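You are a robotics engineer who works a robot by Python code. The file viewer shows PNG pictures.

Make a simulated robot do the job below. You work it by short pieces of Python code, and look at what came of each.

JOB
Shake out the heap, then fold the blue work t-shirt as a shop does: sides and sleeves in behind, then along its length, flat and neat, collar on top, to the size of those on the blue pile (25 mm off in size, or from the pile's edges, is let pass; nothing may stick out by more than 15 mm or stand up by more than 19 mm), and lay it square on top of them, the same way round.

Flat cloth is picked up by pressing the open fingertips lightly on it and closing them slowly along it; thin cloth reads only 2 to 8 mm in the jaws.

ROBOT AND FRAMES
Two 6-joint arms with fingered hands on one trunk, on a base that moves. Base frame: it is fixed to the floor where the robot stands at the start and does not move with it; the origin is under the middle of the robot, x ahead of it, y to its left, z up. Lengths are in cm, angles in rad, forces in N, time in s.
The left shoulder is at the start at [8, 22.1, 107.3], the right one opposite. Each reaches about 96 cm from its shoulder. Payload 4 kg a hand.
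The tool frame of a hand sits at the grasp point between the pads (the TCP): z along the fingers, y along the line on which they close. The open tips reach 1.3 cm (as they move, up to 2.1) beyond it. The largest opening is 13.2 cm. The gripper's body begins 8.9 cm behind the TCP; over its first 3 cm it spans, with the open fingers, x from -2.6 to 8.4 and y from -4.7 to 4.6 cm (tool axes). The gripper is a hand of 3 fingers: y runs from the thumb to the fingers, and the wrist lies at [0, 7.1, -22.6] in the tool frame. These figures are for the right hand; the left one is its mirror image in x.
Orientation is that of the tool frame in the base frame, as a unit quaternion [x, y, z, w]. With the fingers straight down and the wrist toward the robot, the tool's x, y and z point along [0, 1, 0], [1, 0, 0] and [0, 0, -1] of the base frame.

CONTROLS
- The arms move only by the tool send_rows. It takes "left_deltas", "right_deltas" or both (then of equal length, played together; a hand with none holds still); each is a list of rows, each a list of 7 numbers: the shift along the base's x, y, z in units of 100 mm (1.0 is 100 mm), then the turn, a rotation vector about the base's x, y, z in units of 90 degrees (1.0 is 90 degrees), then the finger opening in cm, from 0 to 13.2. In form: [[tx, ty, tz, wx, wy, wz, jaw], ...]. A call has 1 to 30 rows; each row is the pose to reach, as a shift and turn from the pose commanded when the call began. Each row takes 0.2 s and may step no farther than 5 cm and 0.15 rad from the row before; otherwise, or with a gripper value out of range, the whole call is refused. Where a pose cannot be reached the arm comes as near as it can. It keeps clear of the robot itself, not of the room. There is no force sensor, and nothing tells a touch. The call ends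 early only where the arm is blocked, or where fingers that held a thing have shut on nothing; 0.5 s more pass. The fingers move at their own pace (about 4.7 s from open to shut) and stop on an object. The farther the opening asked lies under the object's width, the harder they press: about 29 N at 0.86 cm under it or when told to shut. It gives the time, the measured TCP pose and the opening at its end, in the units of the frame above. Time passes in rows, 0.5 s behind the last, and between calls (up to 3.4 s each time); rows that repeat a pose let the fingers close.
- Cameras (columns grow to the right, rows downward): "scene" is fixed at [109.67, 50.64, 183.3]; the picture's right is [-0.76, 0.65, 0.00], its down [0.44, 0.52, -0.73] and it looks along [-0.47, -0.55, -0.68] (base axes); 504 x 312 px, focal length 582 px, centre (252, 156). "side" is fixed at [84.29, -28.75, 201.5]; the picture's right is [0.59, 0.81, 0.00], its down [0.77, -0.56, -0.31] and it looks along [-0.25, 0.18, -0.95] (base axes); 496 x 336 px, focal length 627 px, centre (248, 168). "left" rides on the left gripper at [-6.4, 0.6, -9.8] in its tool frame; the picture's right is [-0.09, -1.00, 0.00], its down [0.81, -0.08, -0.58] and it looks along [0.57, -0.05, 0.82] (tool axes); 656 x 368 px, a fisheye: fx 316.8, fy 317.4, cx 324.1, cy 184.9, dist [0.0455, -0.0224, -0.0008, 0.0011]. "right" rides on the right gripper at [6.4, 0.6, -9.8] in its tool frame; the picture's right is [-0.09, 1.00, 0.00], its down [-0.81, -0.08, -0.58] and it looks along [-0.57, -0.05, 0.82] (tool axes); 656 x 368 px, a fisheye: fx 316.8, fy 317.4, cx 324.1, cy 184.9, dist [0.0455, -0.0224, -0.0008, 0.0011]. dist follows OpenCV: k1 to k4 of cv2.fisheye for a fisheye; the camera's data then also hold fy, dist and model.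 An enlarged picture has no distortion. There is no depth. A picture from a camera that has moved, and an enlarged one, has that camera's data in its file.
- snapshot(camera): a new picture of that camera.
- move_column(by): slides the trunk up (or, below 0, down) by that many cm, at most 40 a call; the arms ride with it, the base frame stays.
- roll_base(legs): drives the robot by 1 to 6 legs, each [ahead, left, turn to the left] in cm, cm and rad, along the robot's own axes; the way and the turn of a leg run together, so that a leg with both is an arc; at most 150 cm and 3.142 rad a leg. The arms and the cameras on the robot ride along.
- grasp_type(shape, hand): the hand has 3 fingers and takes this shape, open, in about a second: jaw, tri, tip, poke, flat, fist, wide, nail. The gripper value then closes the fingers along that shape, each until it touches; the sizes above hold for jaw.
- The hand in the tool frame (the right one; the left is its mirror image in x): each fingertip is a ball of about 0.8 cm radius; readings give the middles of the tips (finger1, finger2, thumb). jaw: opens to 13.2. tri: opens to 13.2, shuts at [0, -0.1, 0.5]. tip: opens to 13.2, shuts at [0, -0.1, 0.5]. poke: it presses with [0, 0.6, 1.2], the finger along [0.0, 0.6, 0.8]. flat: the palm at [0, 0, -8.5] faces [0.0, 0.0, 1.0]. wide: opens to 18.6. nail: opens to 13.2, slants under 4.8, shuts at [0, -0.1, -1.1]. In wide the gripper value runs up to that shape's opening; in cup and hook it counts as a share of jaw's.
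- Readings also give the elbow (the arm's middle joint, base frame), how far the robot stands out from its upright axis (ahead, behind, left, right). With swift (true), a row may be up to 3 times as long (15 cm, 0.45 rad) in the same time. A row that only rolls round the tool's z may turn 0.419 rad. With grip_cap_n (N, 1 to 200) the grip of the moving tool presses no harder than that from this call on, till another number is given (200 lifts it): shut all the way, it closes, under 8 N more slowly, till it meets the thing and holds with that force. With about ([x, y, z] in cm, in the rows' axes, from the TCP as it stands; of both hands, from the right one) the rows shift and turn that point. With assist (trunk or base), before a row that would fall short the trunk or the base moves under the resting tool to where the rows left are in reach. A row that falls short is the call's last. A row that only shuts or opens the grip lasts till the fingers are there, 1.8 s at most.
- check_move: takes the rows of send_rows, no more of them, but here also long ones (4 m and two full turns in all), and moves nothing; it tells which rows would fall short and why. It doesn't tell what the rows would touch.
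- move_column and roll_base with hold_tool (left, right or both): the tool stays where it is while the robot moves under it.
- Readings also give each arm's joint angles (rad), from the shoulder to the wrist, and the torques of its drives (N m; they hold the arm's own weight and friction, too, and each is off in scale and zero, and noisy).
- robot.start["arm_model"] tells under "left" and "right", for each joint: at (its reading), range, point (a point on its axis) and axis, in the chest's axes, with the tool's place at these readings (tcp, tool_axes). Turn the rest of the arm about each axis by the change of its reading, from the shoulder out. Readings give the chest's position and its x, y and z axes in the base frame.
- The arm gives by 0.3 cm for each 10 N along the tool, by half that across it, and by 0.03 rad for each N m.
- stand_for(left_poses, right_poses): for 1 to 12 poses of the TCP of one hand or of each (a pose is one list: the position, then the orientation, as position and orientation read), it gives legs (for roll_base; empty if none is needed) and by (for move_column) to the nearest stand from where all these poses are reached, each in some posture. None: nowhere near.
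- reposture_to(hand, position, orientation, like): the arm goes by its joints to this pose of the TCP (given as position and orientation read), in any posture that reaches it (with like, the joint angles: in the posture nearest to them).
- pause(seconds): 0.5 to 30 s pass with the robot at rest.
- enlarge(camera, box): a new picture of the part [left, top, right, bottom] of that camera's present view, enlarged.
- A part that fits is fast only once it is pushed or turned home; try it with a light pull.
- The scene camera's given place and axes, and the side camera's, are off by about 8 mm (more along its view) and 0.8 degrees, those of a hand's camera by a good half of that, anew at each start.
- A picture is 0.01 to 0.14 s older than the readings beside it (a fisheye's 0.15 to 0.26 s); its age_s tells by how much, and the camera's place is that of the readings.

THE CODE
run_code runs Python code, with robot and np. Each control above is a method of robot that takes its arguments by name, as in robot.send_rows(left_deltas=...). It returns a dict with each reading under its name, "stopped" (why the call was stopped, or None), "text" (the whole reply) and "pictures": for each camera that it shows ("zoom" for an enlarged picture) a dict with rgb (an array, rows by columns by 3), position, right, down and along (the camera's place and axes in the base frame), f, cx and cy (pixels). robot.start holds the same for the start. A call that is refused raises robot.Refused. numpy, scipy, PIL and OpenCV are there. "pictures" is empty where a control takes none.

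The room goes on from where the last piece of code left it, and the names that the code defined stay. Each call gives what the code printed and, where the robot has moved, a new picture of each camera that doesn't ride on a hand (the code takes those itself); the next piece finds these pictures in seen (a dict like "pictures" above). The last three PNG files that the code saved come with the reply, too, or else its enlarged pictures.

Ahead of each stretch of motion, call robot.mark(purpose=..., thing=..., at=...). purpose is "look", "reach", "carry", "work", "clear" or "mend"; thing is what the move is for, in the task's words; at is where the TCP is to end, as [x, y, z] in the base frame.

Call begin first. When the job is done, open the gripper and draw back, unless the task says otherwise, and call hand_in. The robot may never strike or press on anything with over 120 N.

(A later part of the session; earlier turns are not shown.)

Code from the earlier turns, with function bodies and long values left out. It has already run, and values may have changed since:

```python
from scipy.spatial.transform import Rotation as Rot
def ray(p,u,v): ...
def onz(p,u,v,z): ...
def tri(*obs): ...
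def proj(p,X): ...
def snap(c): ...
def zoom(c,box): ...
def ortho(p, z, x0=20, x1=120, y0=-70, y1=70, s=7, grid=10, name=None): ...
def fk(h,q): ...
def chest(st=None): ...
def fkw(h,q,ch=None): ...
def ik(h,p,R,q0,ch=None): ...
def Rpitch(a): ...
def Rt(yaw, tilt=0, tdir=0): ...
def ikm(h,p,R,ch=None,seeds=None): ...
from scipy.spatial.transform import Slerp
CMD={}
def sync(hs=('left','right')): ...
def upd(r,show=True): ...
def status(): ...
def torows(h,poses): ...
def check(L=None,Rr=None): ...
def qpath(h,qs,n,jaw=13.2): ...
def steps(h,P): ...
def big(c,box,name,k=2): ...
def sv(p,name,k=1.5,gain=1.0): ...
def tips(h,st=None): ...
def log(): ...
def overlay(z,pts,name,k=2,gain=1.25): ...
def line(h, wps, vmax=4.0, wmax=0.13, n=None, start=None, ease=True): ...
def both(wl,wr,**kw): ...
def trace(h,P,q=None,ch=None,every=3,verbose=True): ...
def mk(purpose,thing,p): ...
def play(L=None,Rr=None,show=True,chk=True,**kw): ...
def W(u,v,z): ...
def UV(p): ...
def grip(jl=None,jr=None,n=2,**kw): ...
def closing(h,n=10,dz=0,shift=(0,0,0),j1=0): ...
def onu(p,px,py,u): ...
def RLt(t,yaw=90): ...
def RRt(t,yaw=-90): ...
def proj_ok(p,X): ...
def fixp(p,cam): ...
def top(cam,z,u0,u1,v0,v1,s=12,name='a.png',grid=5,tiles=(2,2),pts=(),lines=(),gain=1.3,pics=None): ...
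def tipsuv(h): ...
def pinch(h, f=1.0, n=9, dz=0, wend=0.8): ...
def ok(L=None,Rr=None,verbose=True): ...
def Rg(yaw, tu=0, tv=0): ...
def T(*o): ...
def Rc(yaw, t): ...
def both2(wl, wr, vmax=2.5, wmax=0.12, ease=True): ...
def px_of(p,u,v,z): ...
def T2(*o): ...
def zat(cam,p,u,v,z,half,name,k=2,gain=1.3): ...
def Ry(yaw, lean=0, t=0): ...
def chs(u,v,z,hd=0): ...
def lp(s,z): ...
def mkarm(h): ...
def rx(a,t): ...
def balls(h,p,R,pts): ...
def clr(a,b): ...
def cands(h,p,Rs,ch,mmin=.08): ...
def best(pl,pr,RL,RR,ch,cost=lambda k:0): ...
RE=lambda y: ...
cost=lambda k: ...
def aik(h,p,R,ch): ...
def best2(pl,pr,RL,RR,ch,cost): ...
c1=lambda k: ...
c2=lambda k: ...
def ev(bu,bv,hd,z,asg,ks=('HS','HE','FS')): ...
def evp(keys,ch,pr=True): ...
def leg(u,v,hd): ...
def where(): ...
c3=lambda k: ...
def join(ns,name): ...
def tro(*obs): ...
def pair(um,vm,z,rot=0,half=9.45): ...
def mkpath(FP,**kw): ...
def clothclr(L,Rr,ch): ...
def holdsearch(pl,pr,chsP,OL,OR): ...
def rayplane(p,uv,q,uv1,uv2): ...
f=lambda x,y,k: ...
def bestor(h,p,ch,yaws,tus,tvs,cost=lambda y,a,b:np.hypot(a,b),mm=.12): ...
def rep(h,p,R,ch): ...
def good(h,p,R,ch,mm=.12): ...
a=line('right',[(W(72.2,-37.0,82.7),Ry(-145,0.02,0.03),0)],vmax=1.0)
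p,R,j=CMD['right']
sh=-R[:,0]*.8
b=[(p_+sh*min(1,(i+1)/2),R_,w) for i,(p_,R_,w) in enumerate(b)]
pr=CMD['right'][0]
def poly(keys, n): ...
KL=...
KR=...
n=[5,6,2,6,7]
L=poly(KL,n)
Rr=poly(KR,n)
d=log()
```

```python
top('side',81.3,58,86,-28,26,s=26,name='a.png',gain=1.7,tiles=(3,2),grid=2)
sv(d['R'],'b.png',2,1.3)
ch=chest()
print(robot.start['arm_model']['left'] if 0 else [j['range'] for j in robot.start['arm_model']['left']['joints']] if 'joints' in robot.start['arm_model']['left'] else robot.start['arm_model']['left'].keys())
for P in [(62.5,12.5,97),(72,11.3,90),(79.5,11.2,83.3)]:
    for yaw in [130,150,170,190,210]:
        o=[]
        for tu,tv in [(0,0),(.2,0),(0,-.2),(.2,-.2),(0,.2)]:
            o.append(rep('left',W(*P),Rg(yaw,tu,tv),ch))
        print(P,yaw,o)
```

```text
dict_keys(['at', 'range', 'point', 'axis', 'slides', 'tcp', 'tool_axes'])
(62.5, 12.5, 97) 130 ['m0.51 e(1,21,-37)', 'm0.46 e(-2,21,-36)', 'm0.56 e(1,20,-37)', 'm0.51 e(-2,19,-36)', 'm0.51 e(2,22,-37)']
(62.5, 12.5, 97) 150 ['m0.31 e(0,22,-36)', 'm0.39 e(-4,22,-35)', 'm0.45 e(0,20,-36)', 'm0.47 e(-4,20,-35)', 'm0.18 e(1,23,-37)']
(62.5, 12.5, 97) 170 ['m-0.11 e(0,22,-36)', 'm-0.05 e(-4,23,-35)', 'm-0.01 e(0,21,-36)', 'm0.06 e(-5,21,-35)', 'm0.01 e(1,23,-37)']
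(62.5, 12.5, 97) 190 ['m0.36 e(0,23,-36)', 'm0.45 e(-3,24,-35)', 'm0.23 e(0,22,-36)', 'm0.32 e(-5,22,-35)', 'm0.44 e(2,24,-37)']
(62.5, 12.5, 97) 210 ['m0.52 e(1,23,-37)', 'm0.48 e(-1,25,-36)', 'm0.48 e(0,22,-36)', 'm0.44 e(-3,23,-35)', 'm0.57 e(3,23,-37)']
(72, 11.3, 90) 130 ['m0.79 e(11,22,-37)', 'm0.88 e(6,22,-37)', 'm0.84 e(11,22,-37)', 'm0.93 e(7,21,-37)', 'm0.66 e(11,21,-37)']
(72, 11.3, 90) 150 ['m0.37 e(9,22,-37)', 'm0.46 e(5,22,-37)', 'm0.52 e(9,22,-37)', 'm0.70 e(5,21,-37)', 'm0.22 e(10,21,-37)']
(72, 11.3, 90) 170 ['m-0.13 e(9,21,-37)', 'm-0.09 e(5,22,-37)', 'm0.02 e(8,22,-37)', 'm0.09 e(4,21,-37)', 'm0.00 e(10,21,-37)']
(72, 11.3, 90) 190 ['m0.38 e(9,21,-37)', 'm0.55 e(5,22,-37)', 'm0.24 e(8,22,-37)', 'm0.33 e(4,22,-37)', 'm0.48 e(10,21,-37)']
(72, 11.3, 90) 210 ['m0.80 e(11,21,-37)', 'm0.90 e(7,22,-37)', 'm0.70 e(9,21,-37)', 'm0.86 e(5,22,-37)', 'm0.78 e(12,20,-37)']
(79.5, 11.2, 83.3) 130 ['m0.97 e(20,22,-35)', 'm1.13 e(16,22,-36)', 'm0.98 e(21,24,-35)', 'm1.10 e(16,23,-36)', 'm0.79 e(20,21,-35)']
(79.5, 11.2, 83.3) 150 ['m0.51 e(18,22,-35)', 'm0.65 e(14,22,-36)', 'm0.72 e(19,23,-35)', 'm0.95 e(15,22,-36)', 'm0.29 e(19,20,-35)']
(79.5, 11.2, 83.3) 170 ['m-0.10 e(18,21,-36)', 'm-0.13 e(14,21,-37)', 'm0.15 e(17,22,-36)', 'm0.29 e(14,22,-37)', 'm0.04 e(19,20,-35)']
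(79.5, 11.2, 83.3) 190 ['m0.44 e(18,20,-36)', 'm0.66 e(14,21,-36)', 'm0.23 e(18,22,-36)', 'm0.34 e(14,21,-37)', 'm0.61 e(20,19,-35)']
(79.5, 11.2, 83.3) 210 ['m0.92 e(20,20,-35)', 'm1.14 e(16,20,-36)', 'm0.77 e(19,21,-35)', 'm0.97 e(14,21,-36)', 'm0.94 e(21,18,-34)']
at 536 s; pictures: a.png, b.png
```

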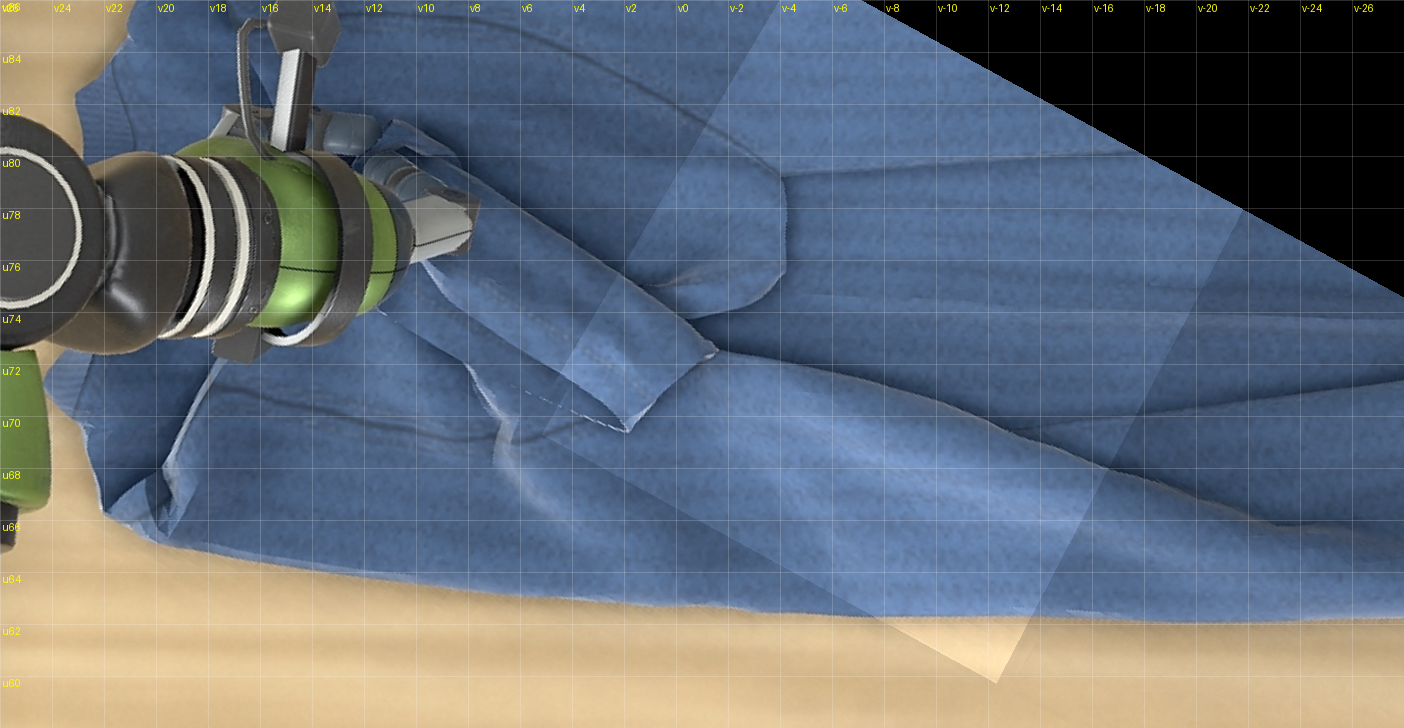

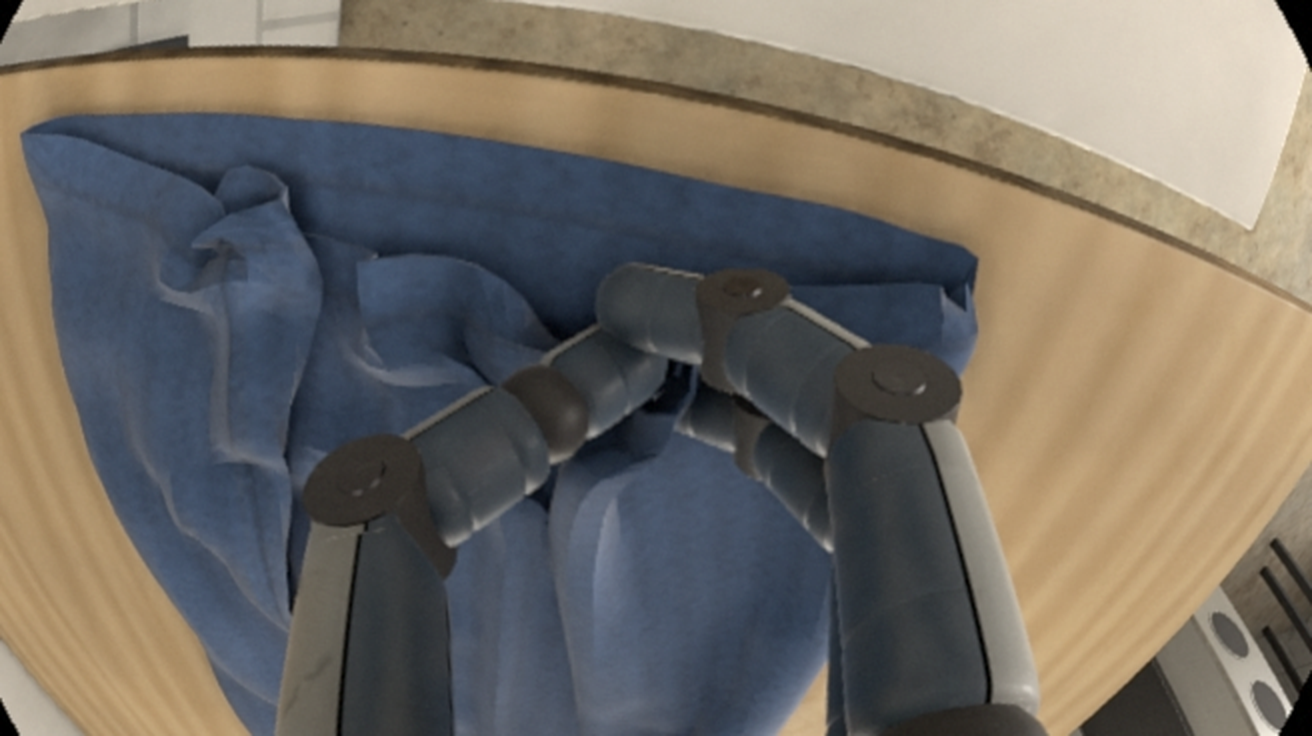

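```python
mk('mend','near sleeve of the blue t-shirt',W(79,11.3,83.6))
KL=[tuple(CMD['left'][:2]),(W(71,12,90.5),Rg(115,.1,0)),(W(62.2,13,96.5),Rg(148,.1,-.15)),(W(63.5,13,96.8),Rg(155,.12,-.2)),(W(72,12,90.3),Rg(160,.2,-.22)),(W(79,11.3,83.6),Rg(164,.2,-.22))]
KR=[tuple(CMD['right'][:2]),(W(70.2,-41.1,83.6),Ry(-164,0,.05)),(W(68.5,-40.6,85),Ry(-162,0,.05)),(W(68.5,-40.7,85),Ry(-162,0,.05)),(W(70.6,-41.6,83.5),Ry(-164,0,.05)),(W(71.3,-41.8,82.7),Ry(-165,0,.05))]
n=[6,6,2,6,7]
L=poly(KL,n);Rr=poly(KR,n)
if ok(L,Rr):
    try: r=play(L,Rr,chk=False)
    except RuntimeError as e: print(e)
d=log()
sv(d['L'],'b.png',2,1.3)
top('scene',81,50,97,-50,5,s=14,name='c.png',gain=1.6)
top('side',81.3,58,92,-28,28,s=22,name='a.png',gain=1.7,tiles=(3,2),grid=2);
```

```text
left [79.75, 1.32, 83.51] w 0.36 q [ 0.08  0.05  0.    1.26  0.72 -0.49  2.45] cmd [79.8  1.2 83.6]
right [65.45, -50.4, 82.71] w 0.57 q [ 0.32  0.16  0.    1.18  0.54 -0.83  2.17] cmd [ 65.43 -50.49  82.7 ]
t 542.4 chest [19.55, -4.84, 153.09] base [18.98, -4.99, -0.225]
at 542 s; pictures: scene, side, b.png, c.png, a.png
```

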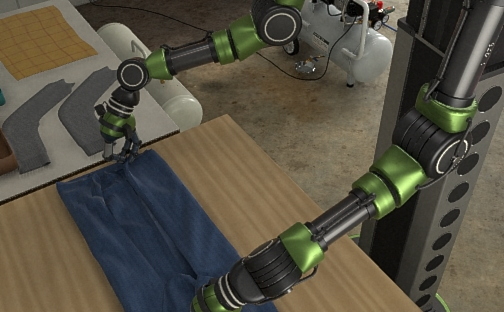

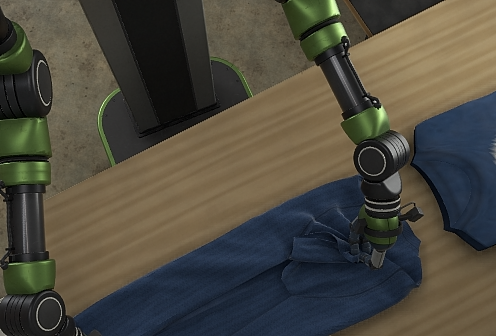

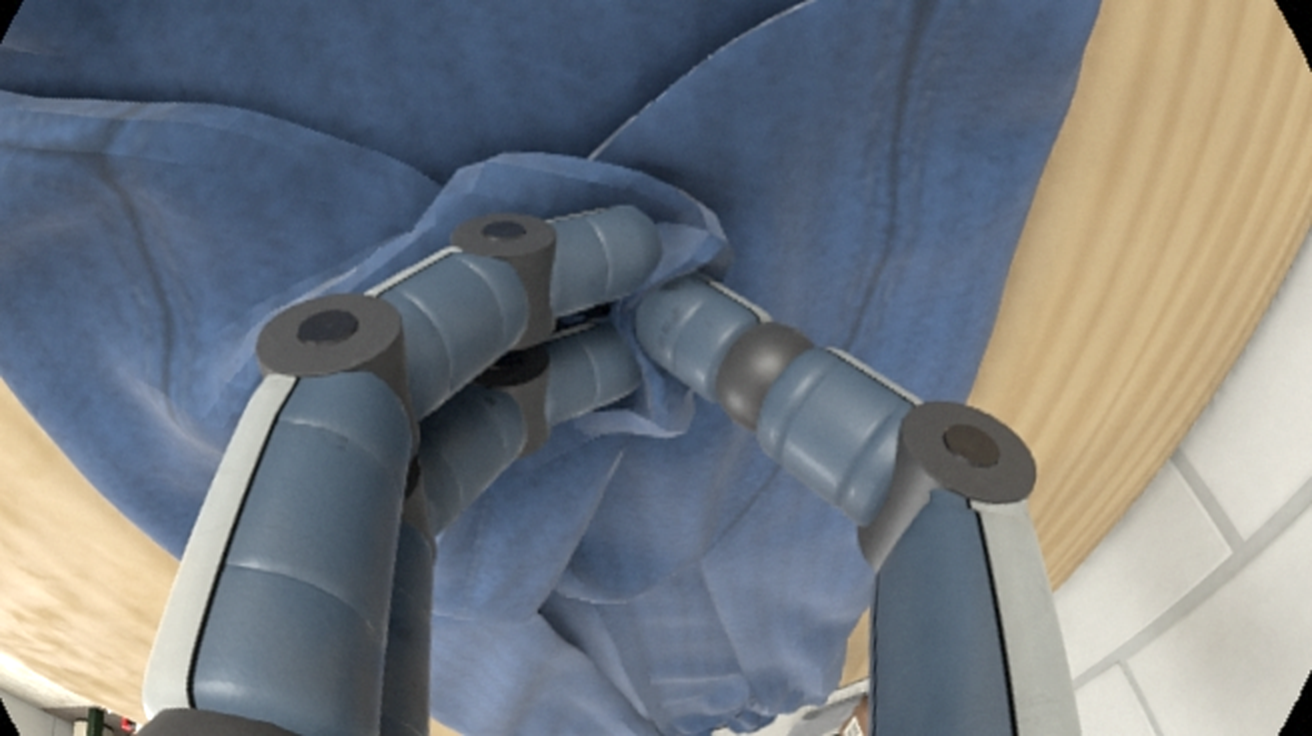

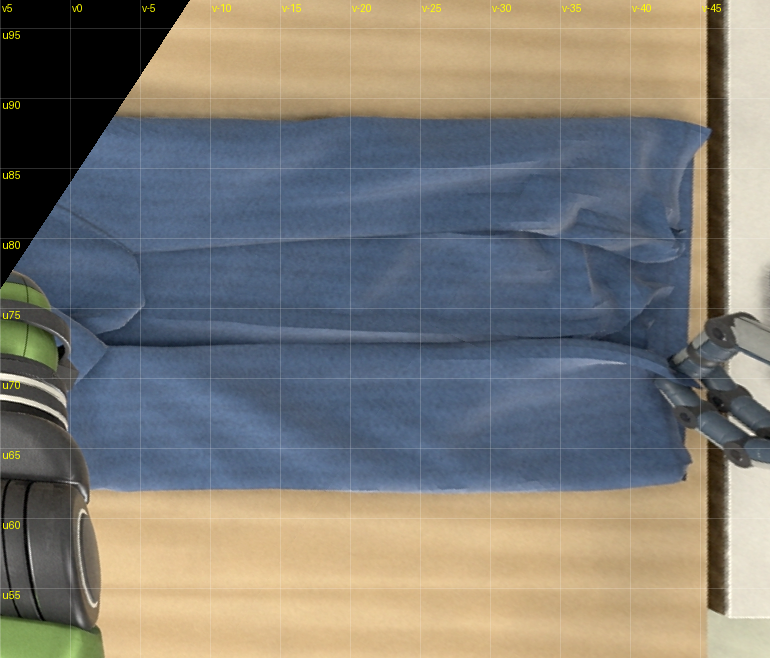

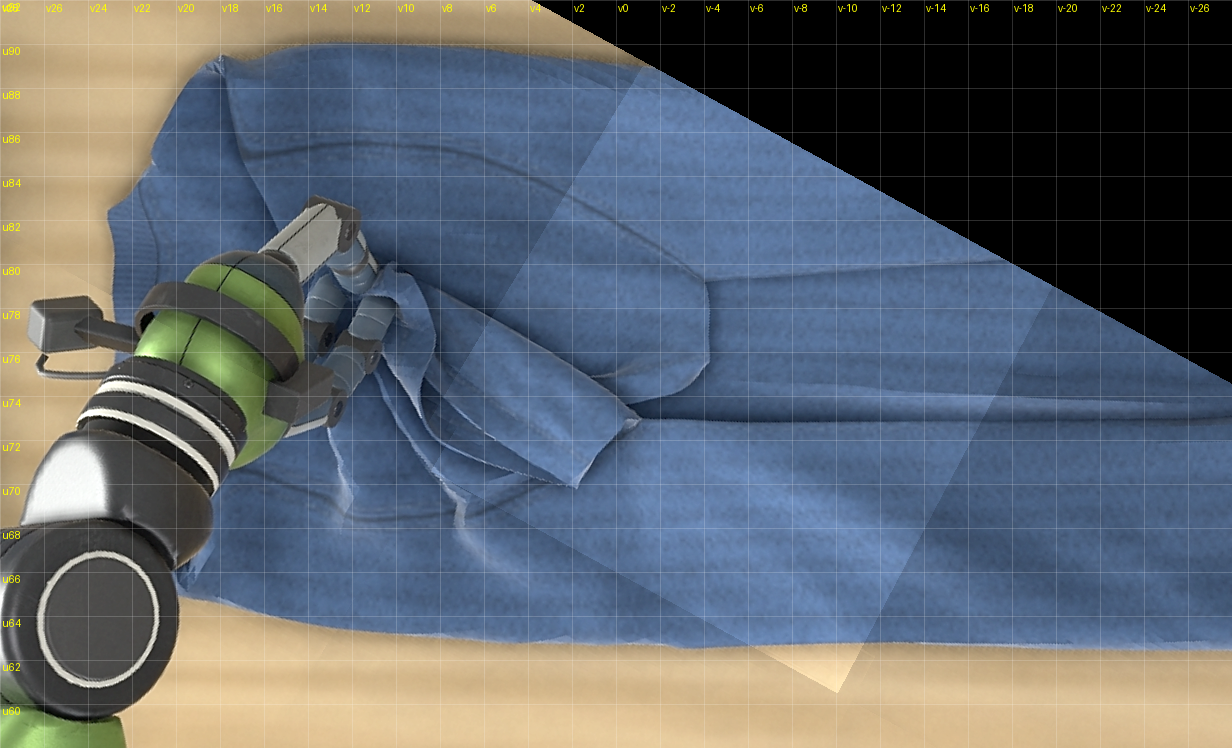

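```python
mk('clear','near side of the blue t-shirt',W(74,7,91))
pl,Rl,_=CMD['left'];pr,Rr_,_=CMD['right']
a=[(pl+W(.5,0,-.5),Rl,0),(pl+W(.8,0,-.7),Rl,1.2),(pl+W(.8,0,-.7),Rl,2.2),(pl+W(.8,0,-.7),Rl,3.2),(pl+W(.8,0,-.7),Rl,3.2)]
b=[(pr+W(.2,0,-.3),Rr_,0),(pr+W(.3,0,-.5),Rr_,1.2),(pr+W(.3,0,-.5),Rr_,2.2),(pr+W(.3,0,-.5),Rr_,3.2),(pr+W(.3,0,-.5),Rr_,3.2)]
a+=line('left',[(a[-1][0]+W(0,0,4),Rl,3.2),(W(73,6,91),Rg(146,.1,-.1),3.2)],start=list(a[-1]),vmax=3)
b+=line('right',[(b[-1][0]+W(0,0,4),Rr_,3.2),(W(67,-40,92),Ry(-120,0,.05),3.2)],start=list(b[-1]),vmax=3)
try: r=play(a,b,chk=False)
except RuntimeError as e: print(e)
d=log()
sv(d['L'],'b.png',2,1.3)
sv(d['R'],'c.png',2,1.3)
top('side',81.3,58,92,-28,28,s=22,name='a.png',gain=1.7,tiles=(3,2),grid=2);
```

```text
left [73.21, -3.14, 90.92] w 3.14 q [-0.08 -0.07  0.    1.66  0.43 -0.85  2.58] cmd [73.17 -3.29 91.  ]
right [61.4, -48.04, 92.0] w 3.02 q [ 0.4   0.1   0.    1.53  0.7  -1.57  1.59] cmd [ 61.39 -48.16  92.  ]
t 546.6 chest [19.53, -4.86, 153.09] base [18.98, -4.99, -0.225]
at 547 s; pictures: scene, side, b.png, c.png, a.png
```

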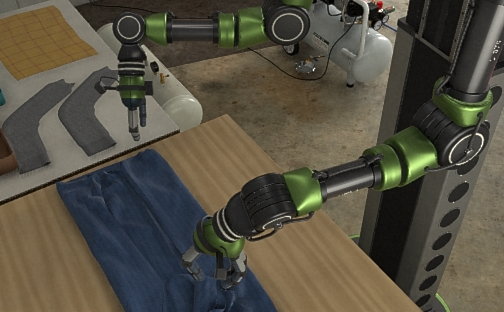

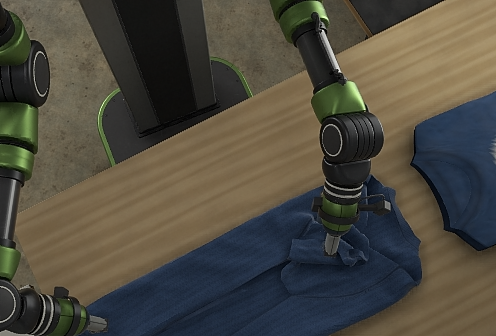

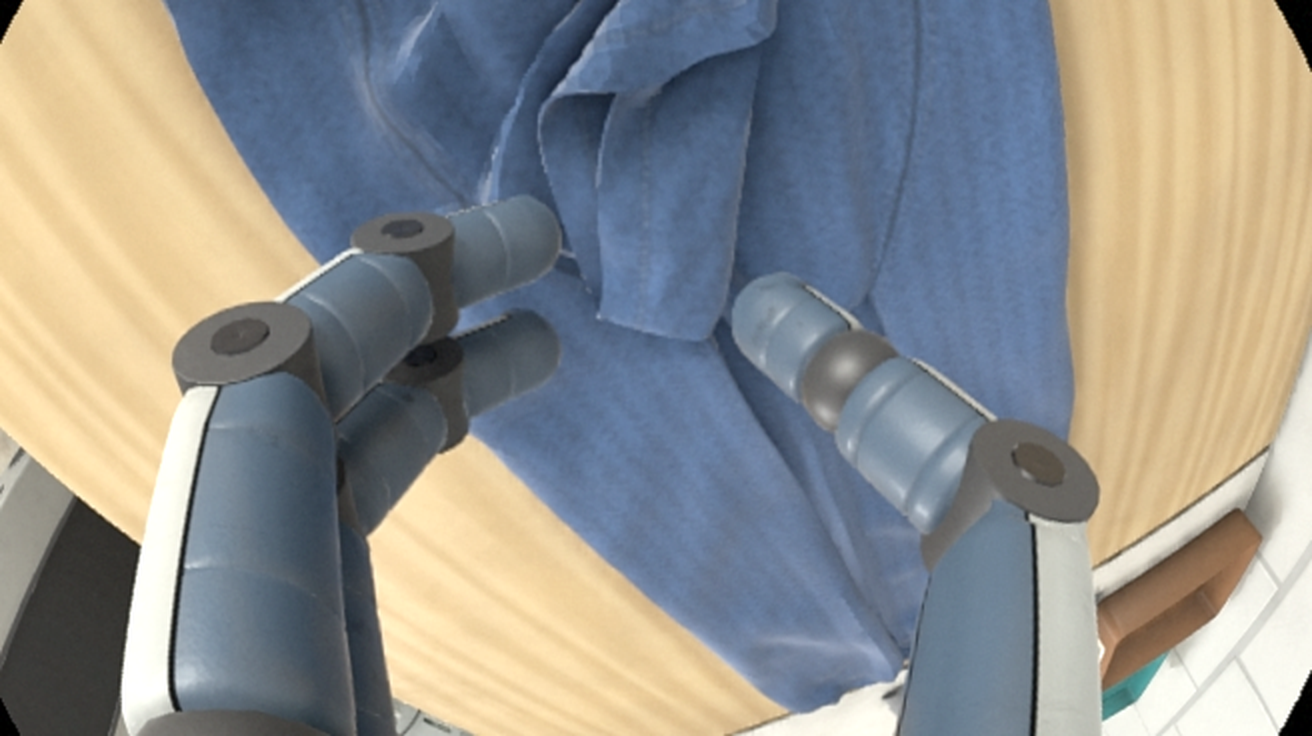

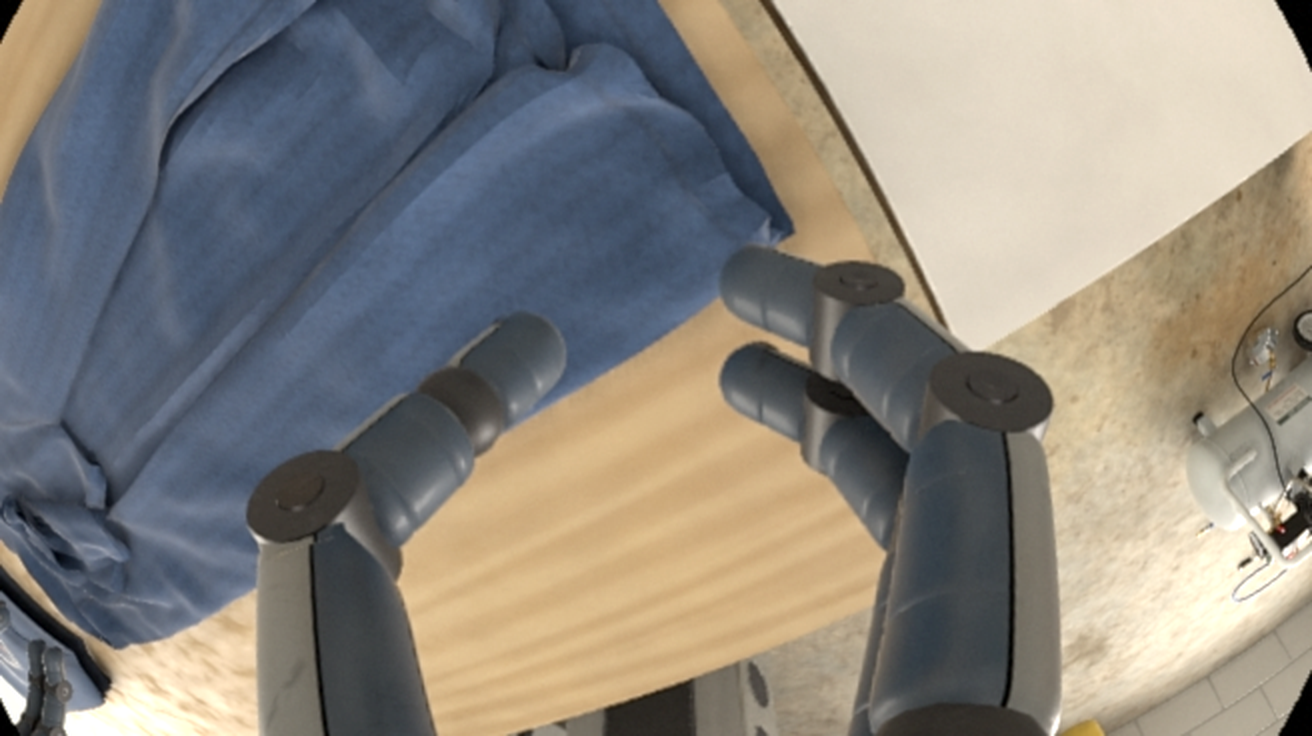

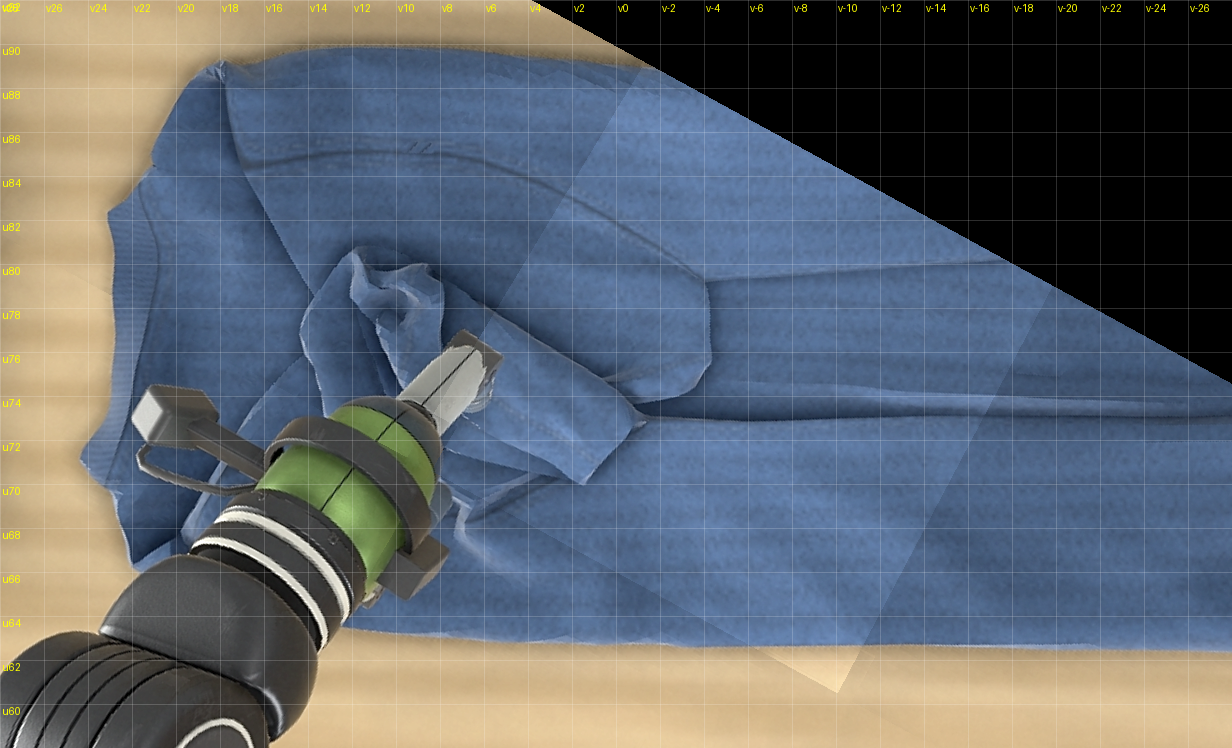

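```python
za=zat('side',d['D'],76,8,82,42,'a.png',2,1.8)
zb=zat('scene',d['S'],74,6,82,45,'b.png',2,1.8)
zc=zoom('left',[200,0,460,190]);overlay(zc,[],'c.png',2,1.3)
```

```text
at 547 s; pictures: a.png, b.png, c.png
```

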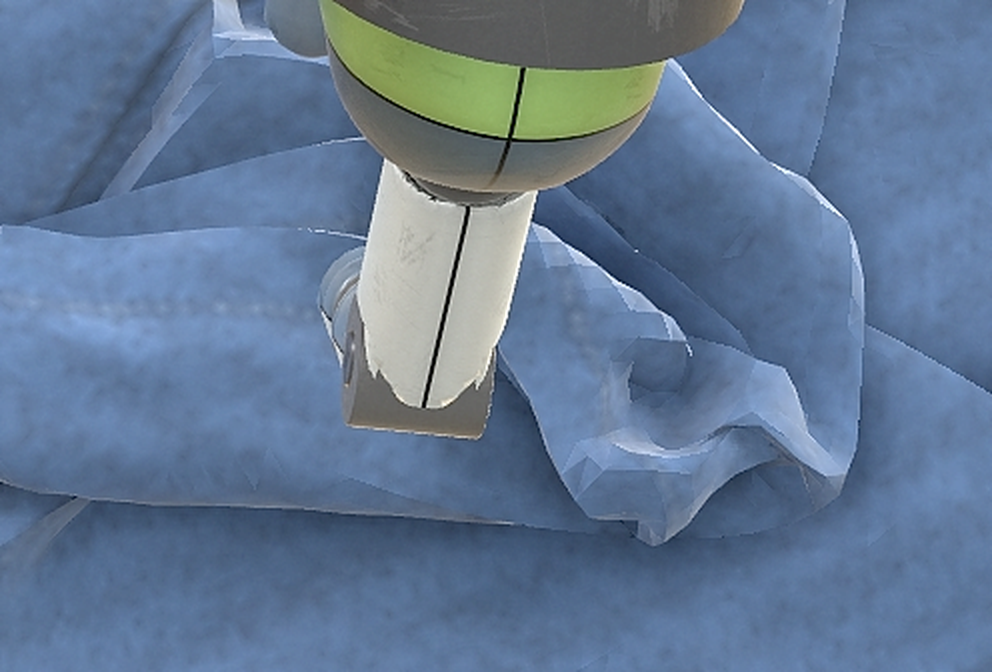

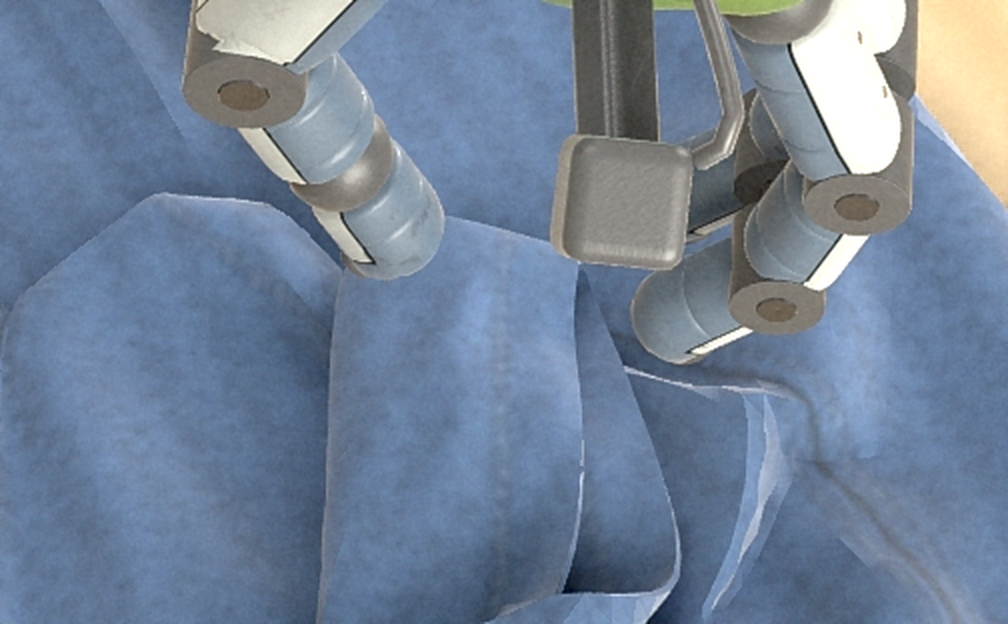

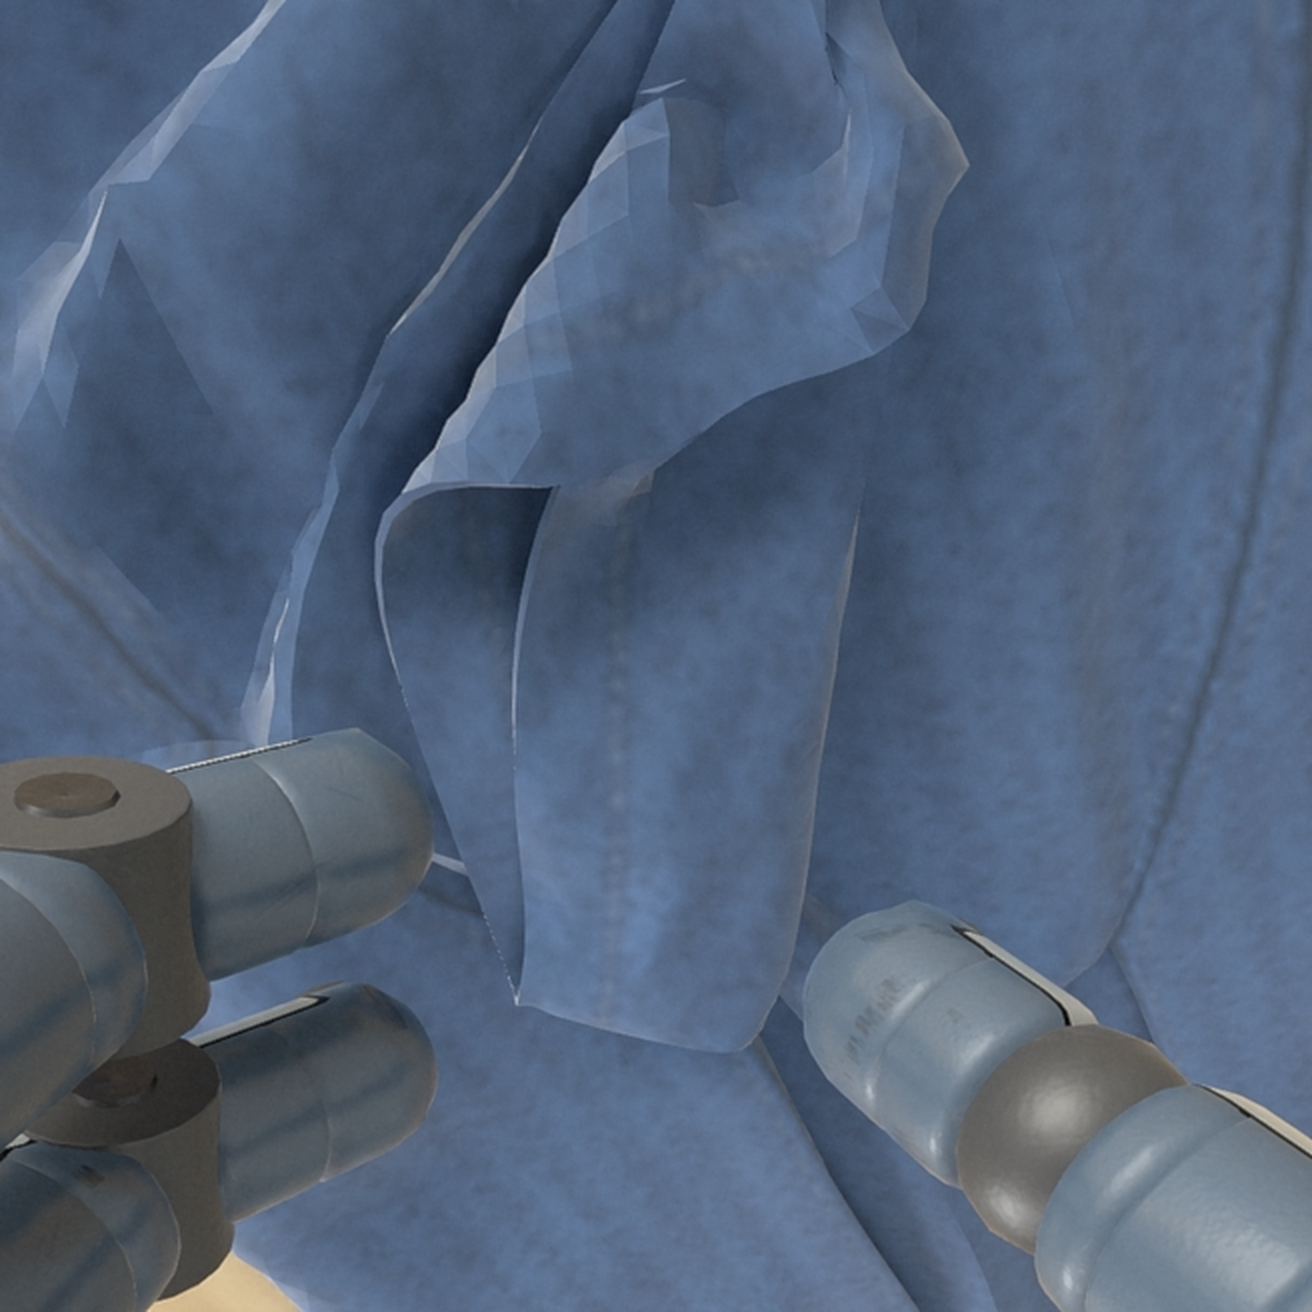

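```python
print(zc['rgb'].shape,za['rgb'].shape,zb['rgb'].shape)
D=d['D']
def sidepx(u,v,z=81.3): return tuple(proj(D,W(u,v,z)))
print('B',T2((zc,259,501.5),(D,*sidepx(70.0,1.5))))
print('tip',T2((zc,484,83),(za,327,272)))
print('curl',T2((zc,455,165),(za,286,232)))
print('bump',T2((zc,332,50),(za,345,177)))
print('edge turn',T2((zc,192,256),(zb,339,287)))
print('top edge',T2((zc,276,244),(zb,284,297)))
print('ridge end',T2((zc,130,370),(zb,376,195),(za,108,20)))
print('far armpit',T2((zc,556,476),(D,*sidepx(79.2,-4.0))))
print('near armpit',T2((zc,377,523),(D,*sidepx(73.2,-0.9))))
```

```text
(656, 656, 3) (336, 496, 3) (312, 504, 3)
B (array([69.97,  1.52, 81.24]), array([0.01, 0.01]))
tip (array([80.27,  8.68, 81.83]), array([0.28, 0.28]))
curl (array([78.65,  7.85, 83.31]), array([0.34, 0.34]))
bump (array([77.64, 10.98, 80.99]), array([0.12, 0.12]))
edge turn (array([73.04, 10.04, 86.25]), array([0.12, 0.12]))
top edge (array([74.66,  9.32, 86.13]), array([0., 0.]))
ridge end (array([69.27,  6.66, 82.92]), array([1.19, 0.87, 0.42]))
far armpit (array([79.23, -3.89, 80.6 ]), array([0.09, 0.09]))
near armpit (array([73.16, -0.99, 81.97]), array([0.11, 0.11]))
at 547 s; pictures: none, as the robot has not moved
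```

```python
mk('mend','near cuff of the blue t-shirt',W(71.2,3.1,82.25))
a=line('left',[(W(71.0,3.3,85),Rg(146,.03,-.02),2.6),(W(71.1,3.2,82.25),Rg(146,.03,-.02),2.6)],vmax=2)
r=play(a)
print(tipsuv('left'))
d=log()
zc=zoom('left',[200,40,460,250]);overlay(zc,[],'c.png',2,1.3)
```

```text
left [70.86, -5.7, 82.17] w 2.37 q [-0.21 -0.01  0.    1.36  0.31 -0.66  2.68] cmd [70.93 -5.83 82.25]
right [61.37, -48.05, 91.98] w 3.02 q [ 0.4   0.1   0.    1.53  0.7  -1.57  1.59] cmd [ 61.39 -48.16  92.  ]
t 548.7 chest [19.52, -4.88, 153.09] base [18.98, -4.99, -0.225]
[[70.43  5.17 81.84]
 [68.99  3.23 81.75]
 [72.36  2.39 82.02]]
at 549 s; pictures: scene, side, c.png
```

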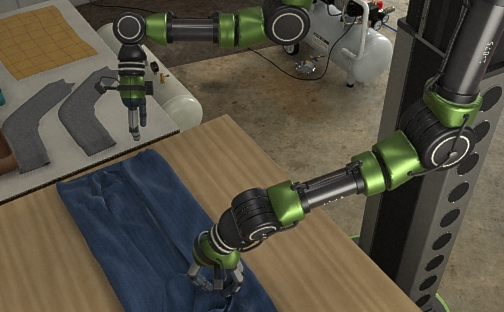

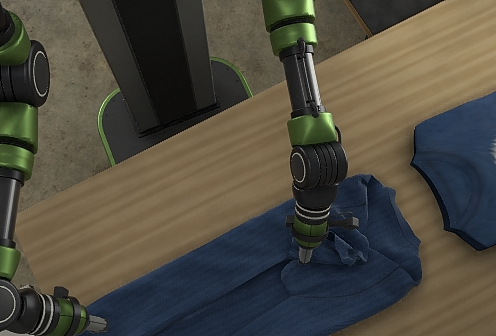

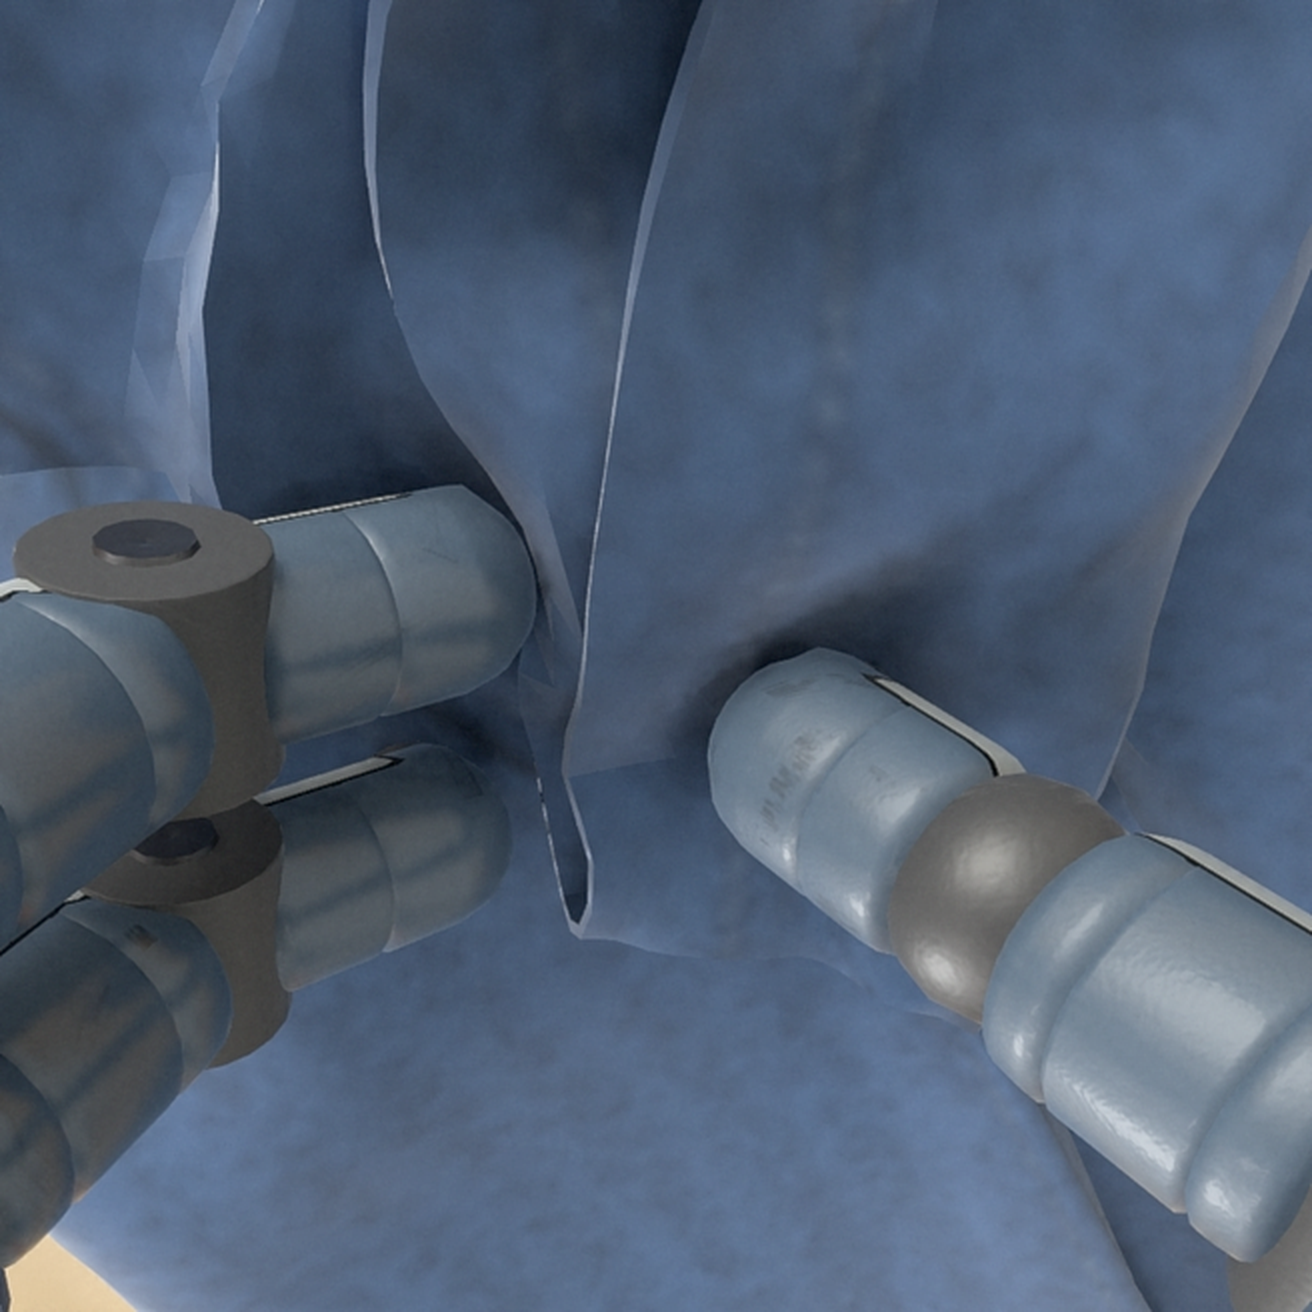

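```python
mk('mend','near cuff of the blue t-shirt',W(72.6,2.2,84.6))
a=pinch('left',0,6,.15)
r=play(a,chk=False)
try: r=play(line('left',[(W(72.6,2.2,84.6),None,0)],vmax=1.2),chk=False)
except RuntimeError as e: print(e)
d=log()
sv(d['L'],'b.png',2,1.3)
zb=zat('scene',d['S'],74,3,82,45,'c.png',2,1.8)
```

```text
left [70.92, -5.73, 82.33] w 0.55 q [-0.21 -0.01  0.    1.37  0.31 -0.66  2.68] cmd [70.93 -5.83 82.4 ]
right [61.38, -48.05, 91.99] w 3.02 q [ 0.4   0.1   0.    1.53  0.7  -1.57  1.59] cmd [ 61.39 -48.16  92.  ]
t 551.1 chest [19.52, -4.87, 153.09] base [18.98, -4.99, -0.225]
left [72.28, -6.88, 84.55] w 0.55 q [-0.22  0.02  0.    1.4   0.28 -0.72  2.73] cmd [72.29 -7.01 84.6 ]
right [61.39, -48.05, 91.99] w 3.02 q [ 0.4   0.1   0.    1.53  0.7  -1.57  1.59] cmd [ 61.39 -48.16  92.  ]
t 552.3 chest [19.54, -4.88, 153.09] base [18.98, -4.99, -0.225]
at 552 s; pictures: scene, side, b.png, c.png
```

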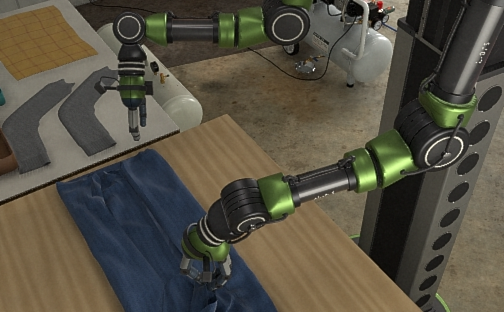

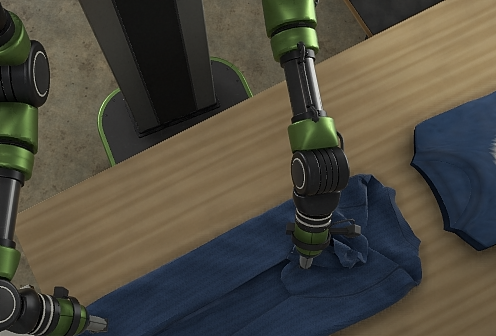

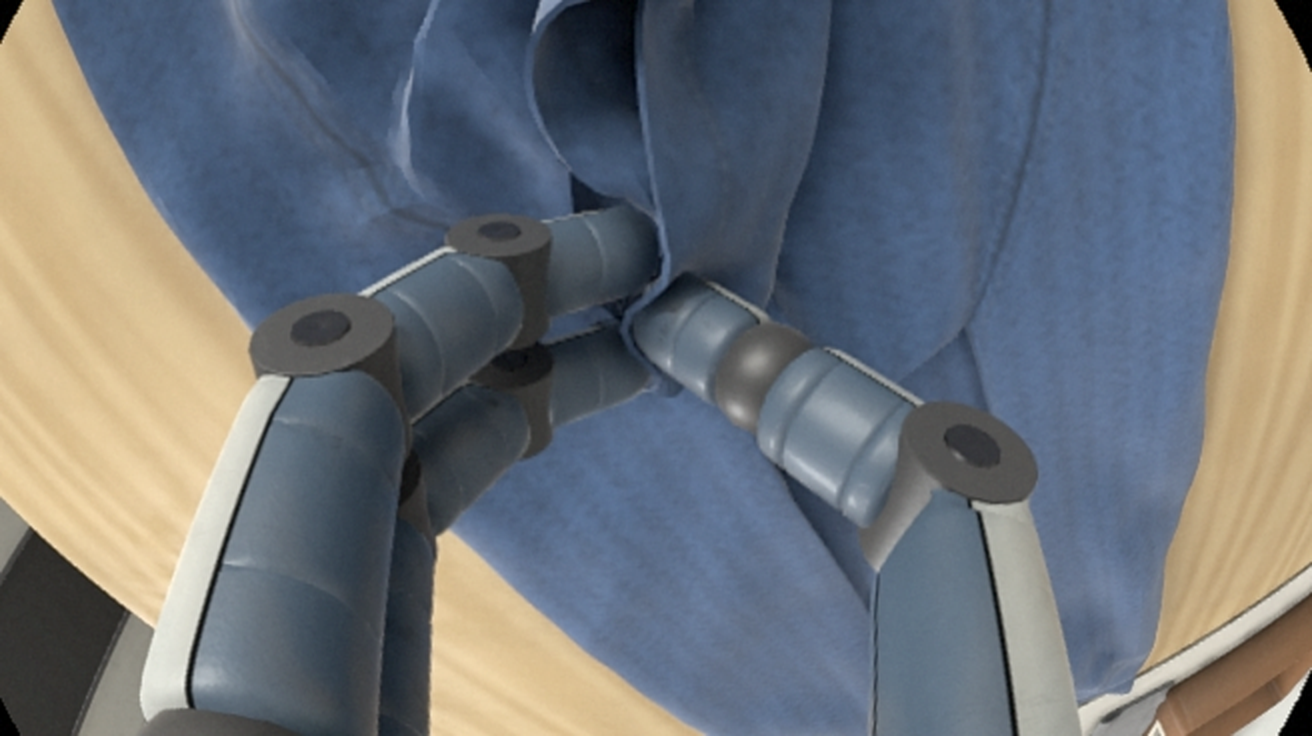

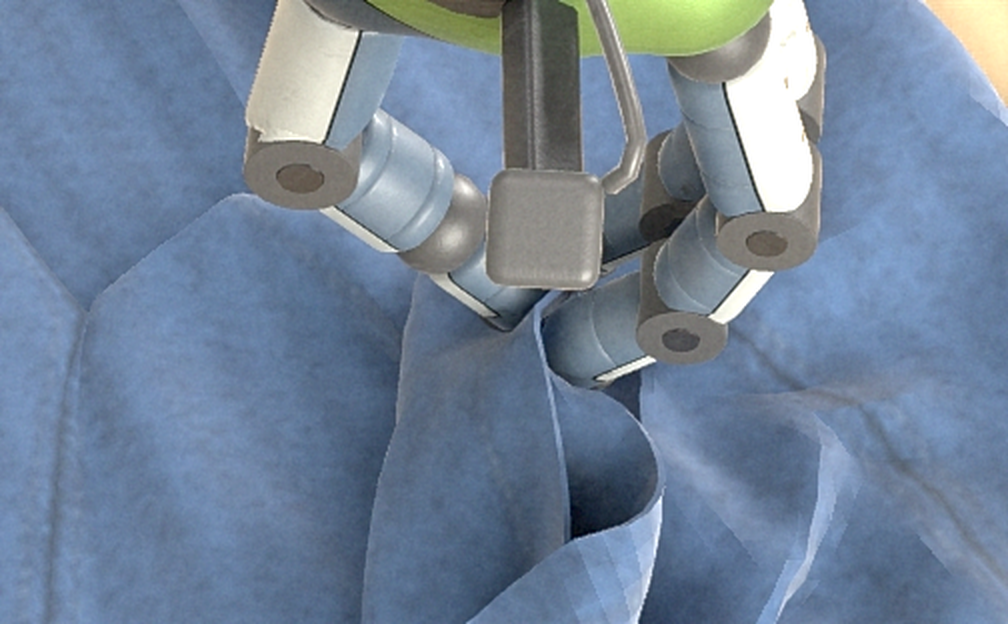

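```python
mk('mend','near cuff of the blue t-shirt',W(76.8,-.7,82.7))
try: r=play(line('left',[(W(74.4,1.0,84.7),Rg(144,.1,-.07),0),(W(76.8,-.5,82.8),Rg(142,.2,-.15),0)],vmax=1.2),chk=False)
except RuntimeError as e: print(e)
d=log()
sv(d['L'],'b.png',2,1.3)
top('side',81.3,58,92,-14,28,s=26,name='a.png',gain=1.7,tiles=(2,2),grid=2);
```

```text
left [76.11, -10.02, 82.71] w 0.55 q [-0.2   0.08  0.    1.21  0.68 -0.46  2.3 ] cmd [ 76.12 -10.22  82.8 ]
right [61.38, -48.05, 92.0] w 3.02 q [ 0.4   0.1   0.    1.53  0.7  -1.57  1.59] cmd [ 61.39 -48.16  92.  ]
t 554.0 chest [19.54, -4.87, 153.09] base [18.98, -4.99, -0.225]
at 554 s; pictures: scene, side, b.png, a.png
```

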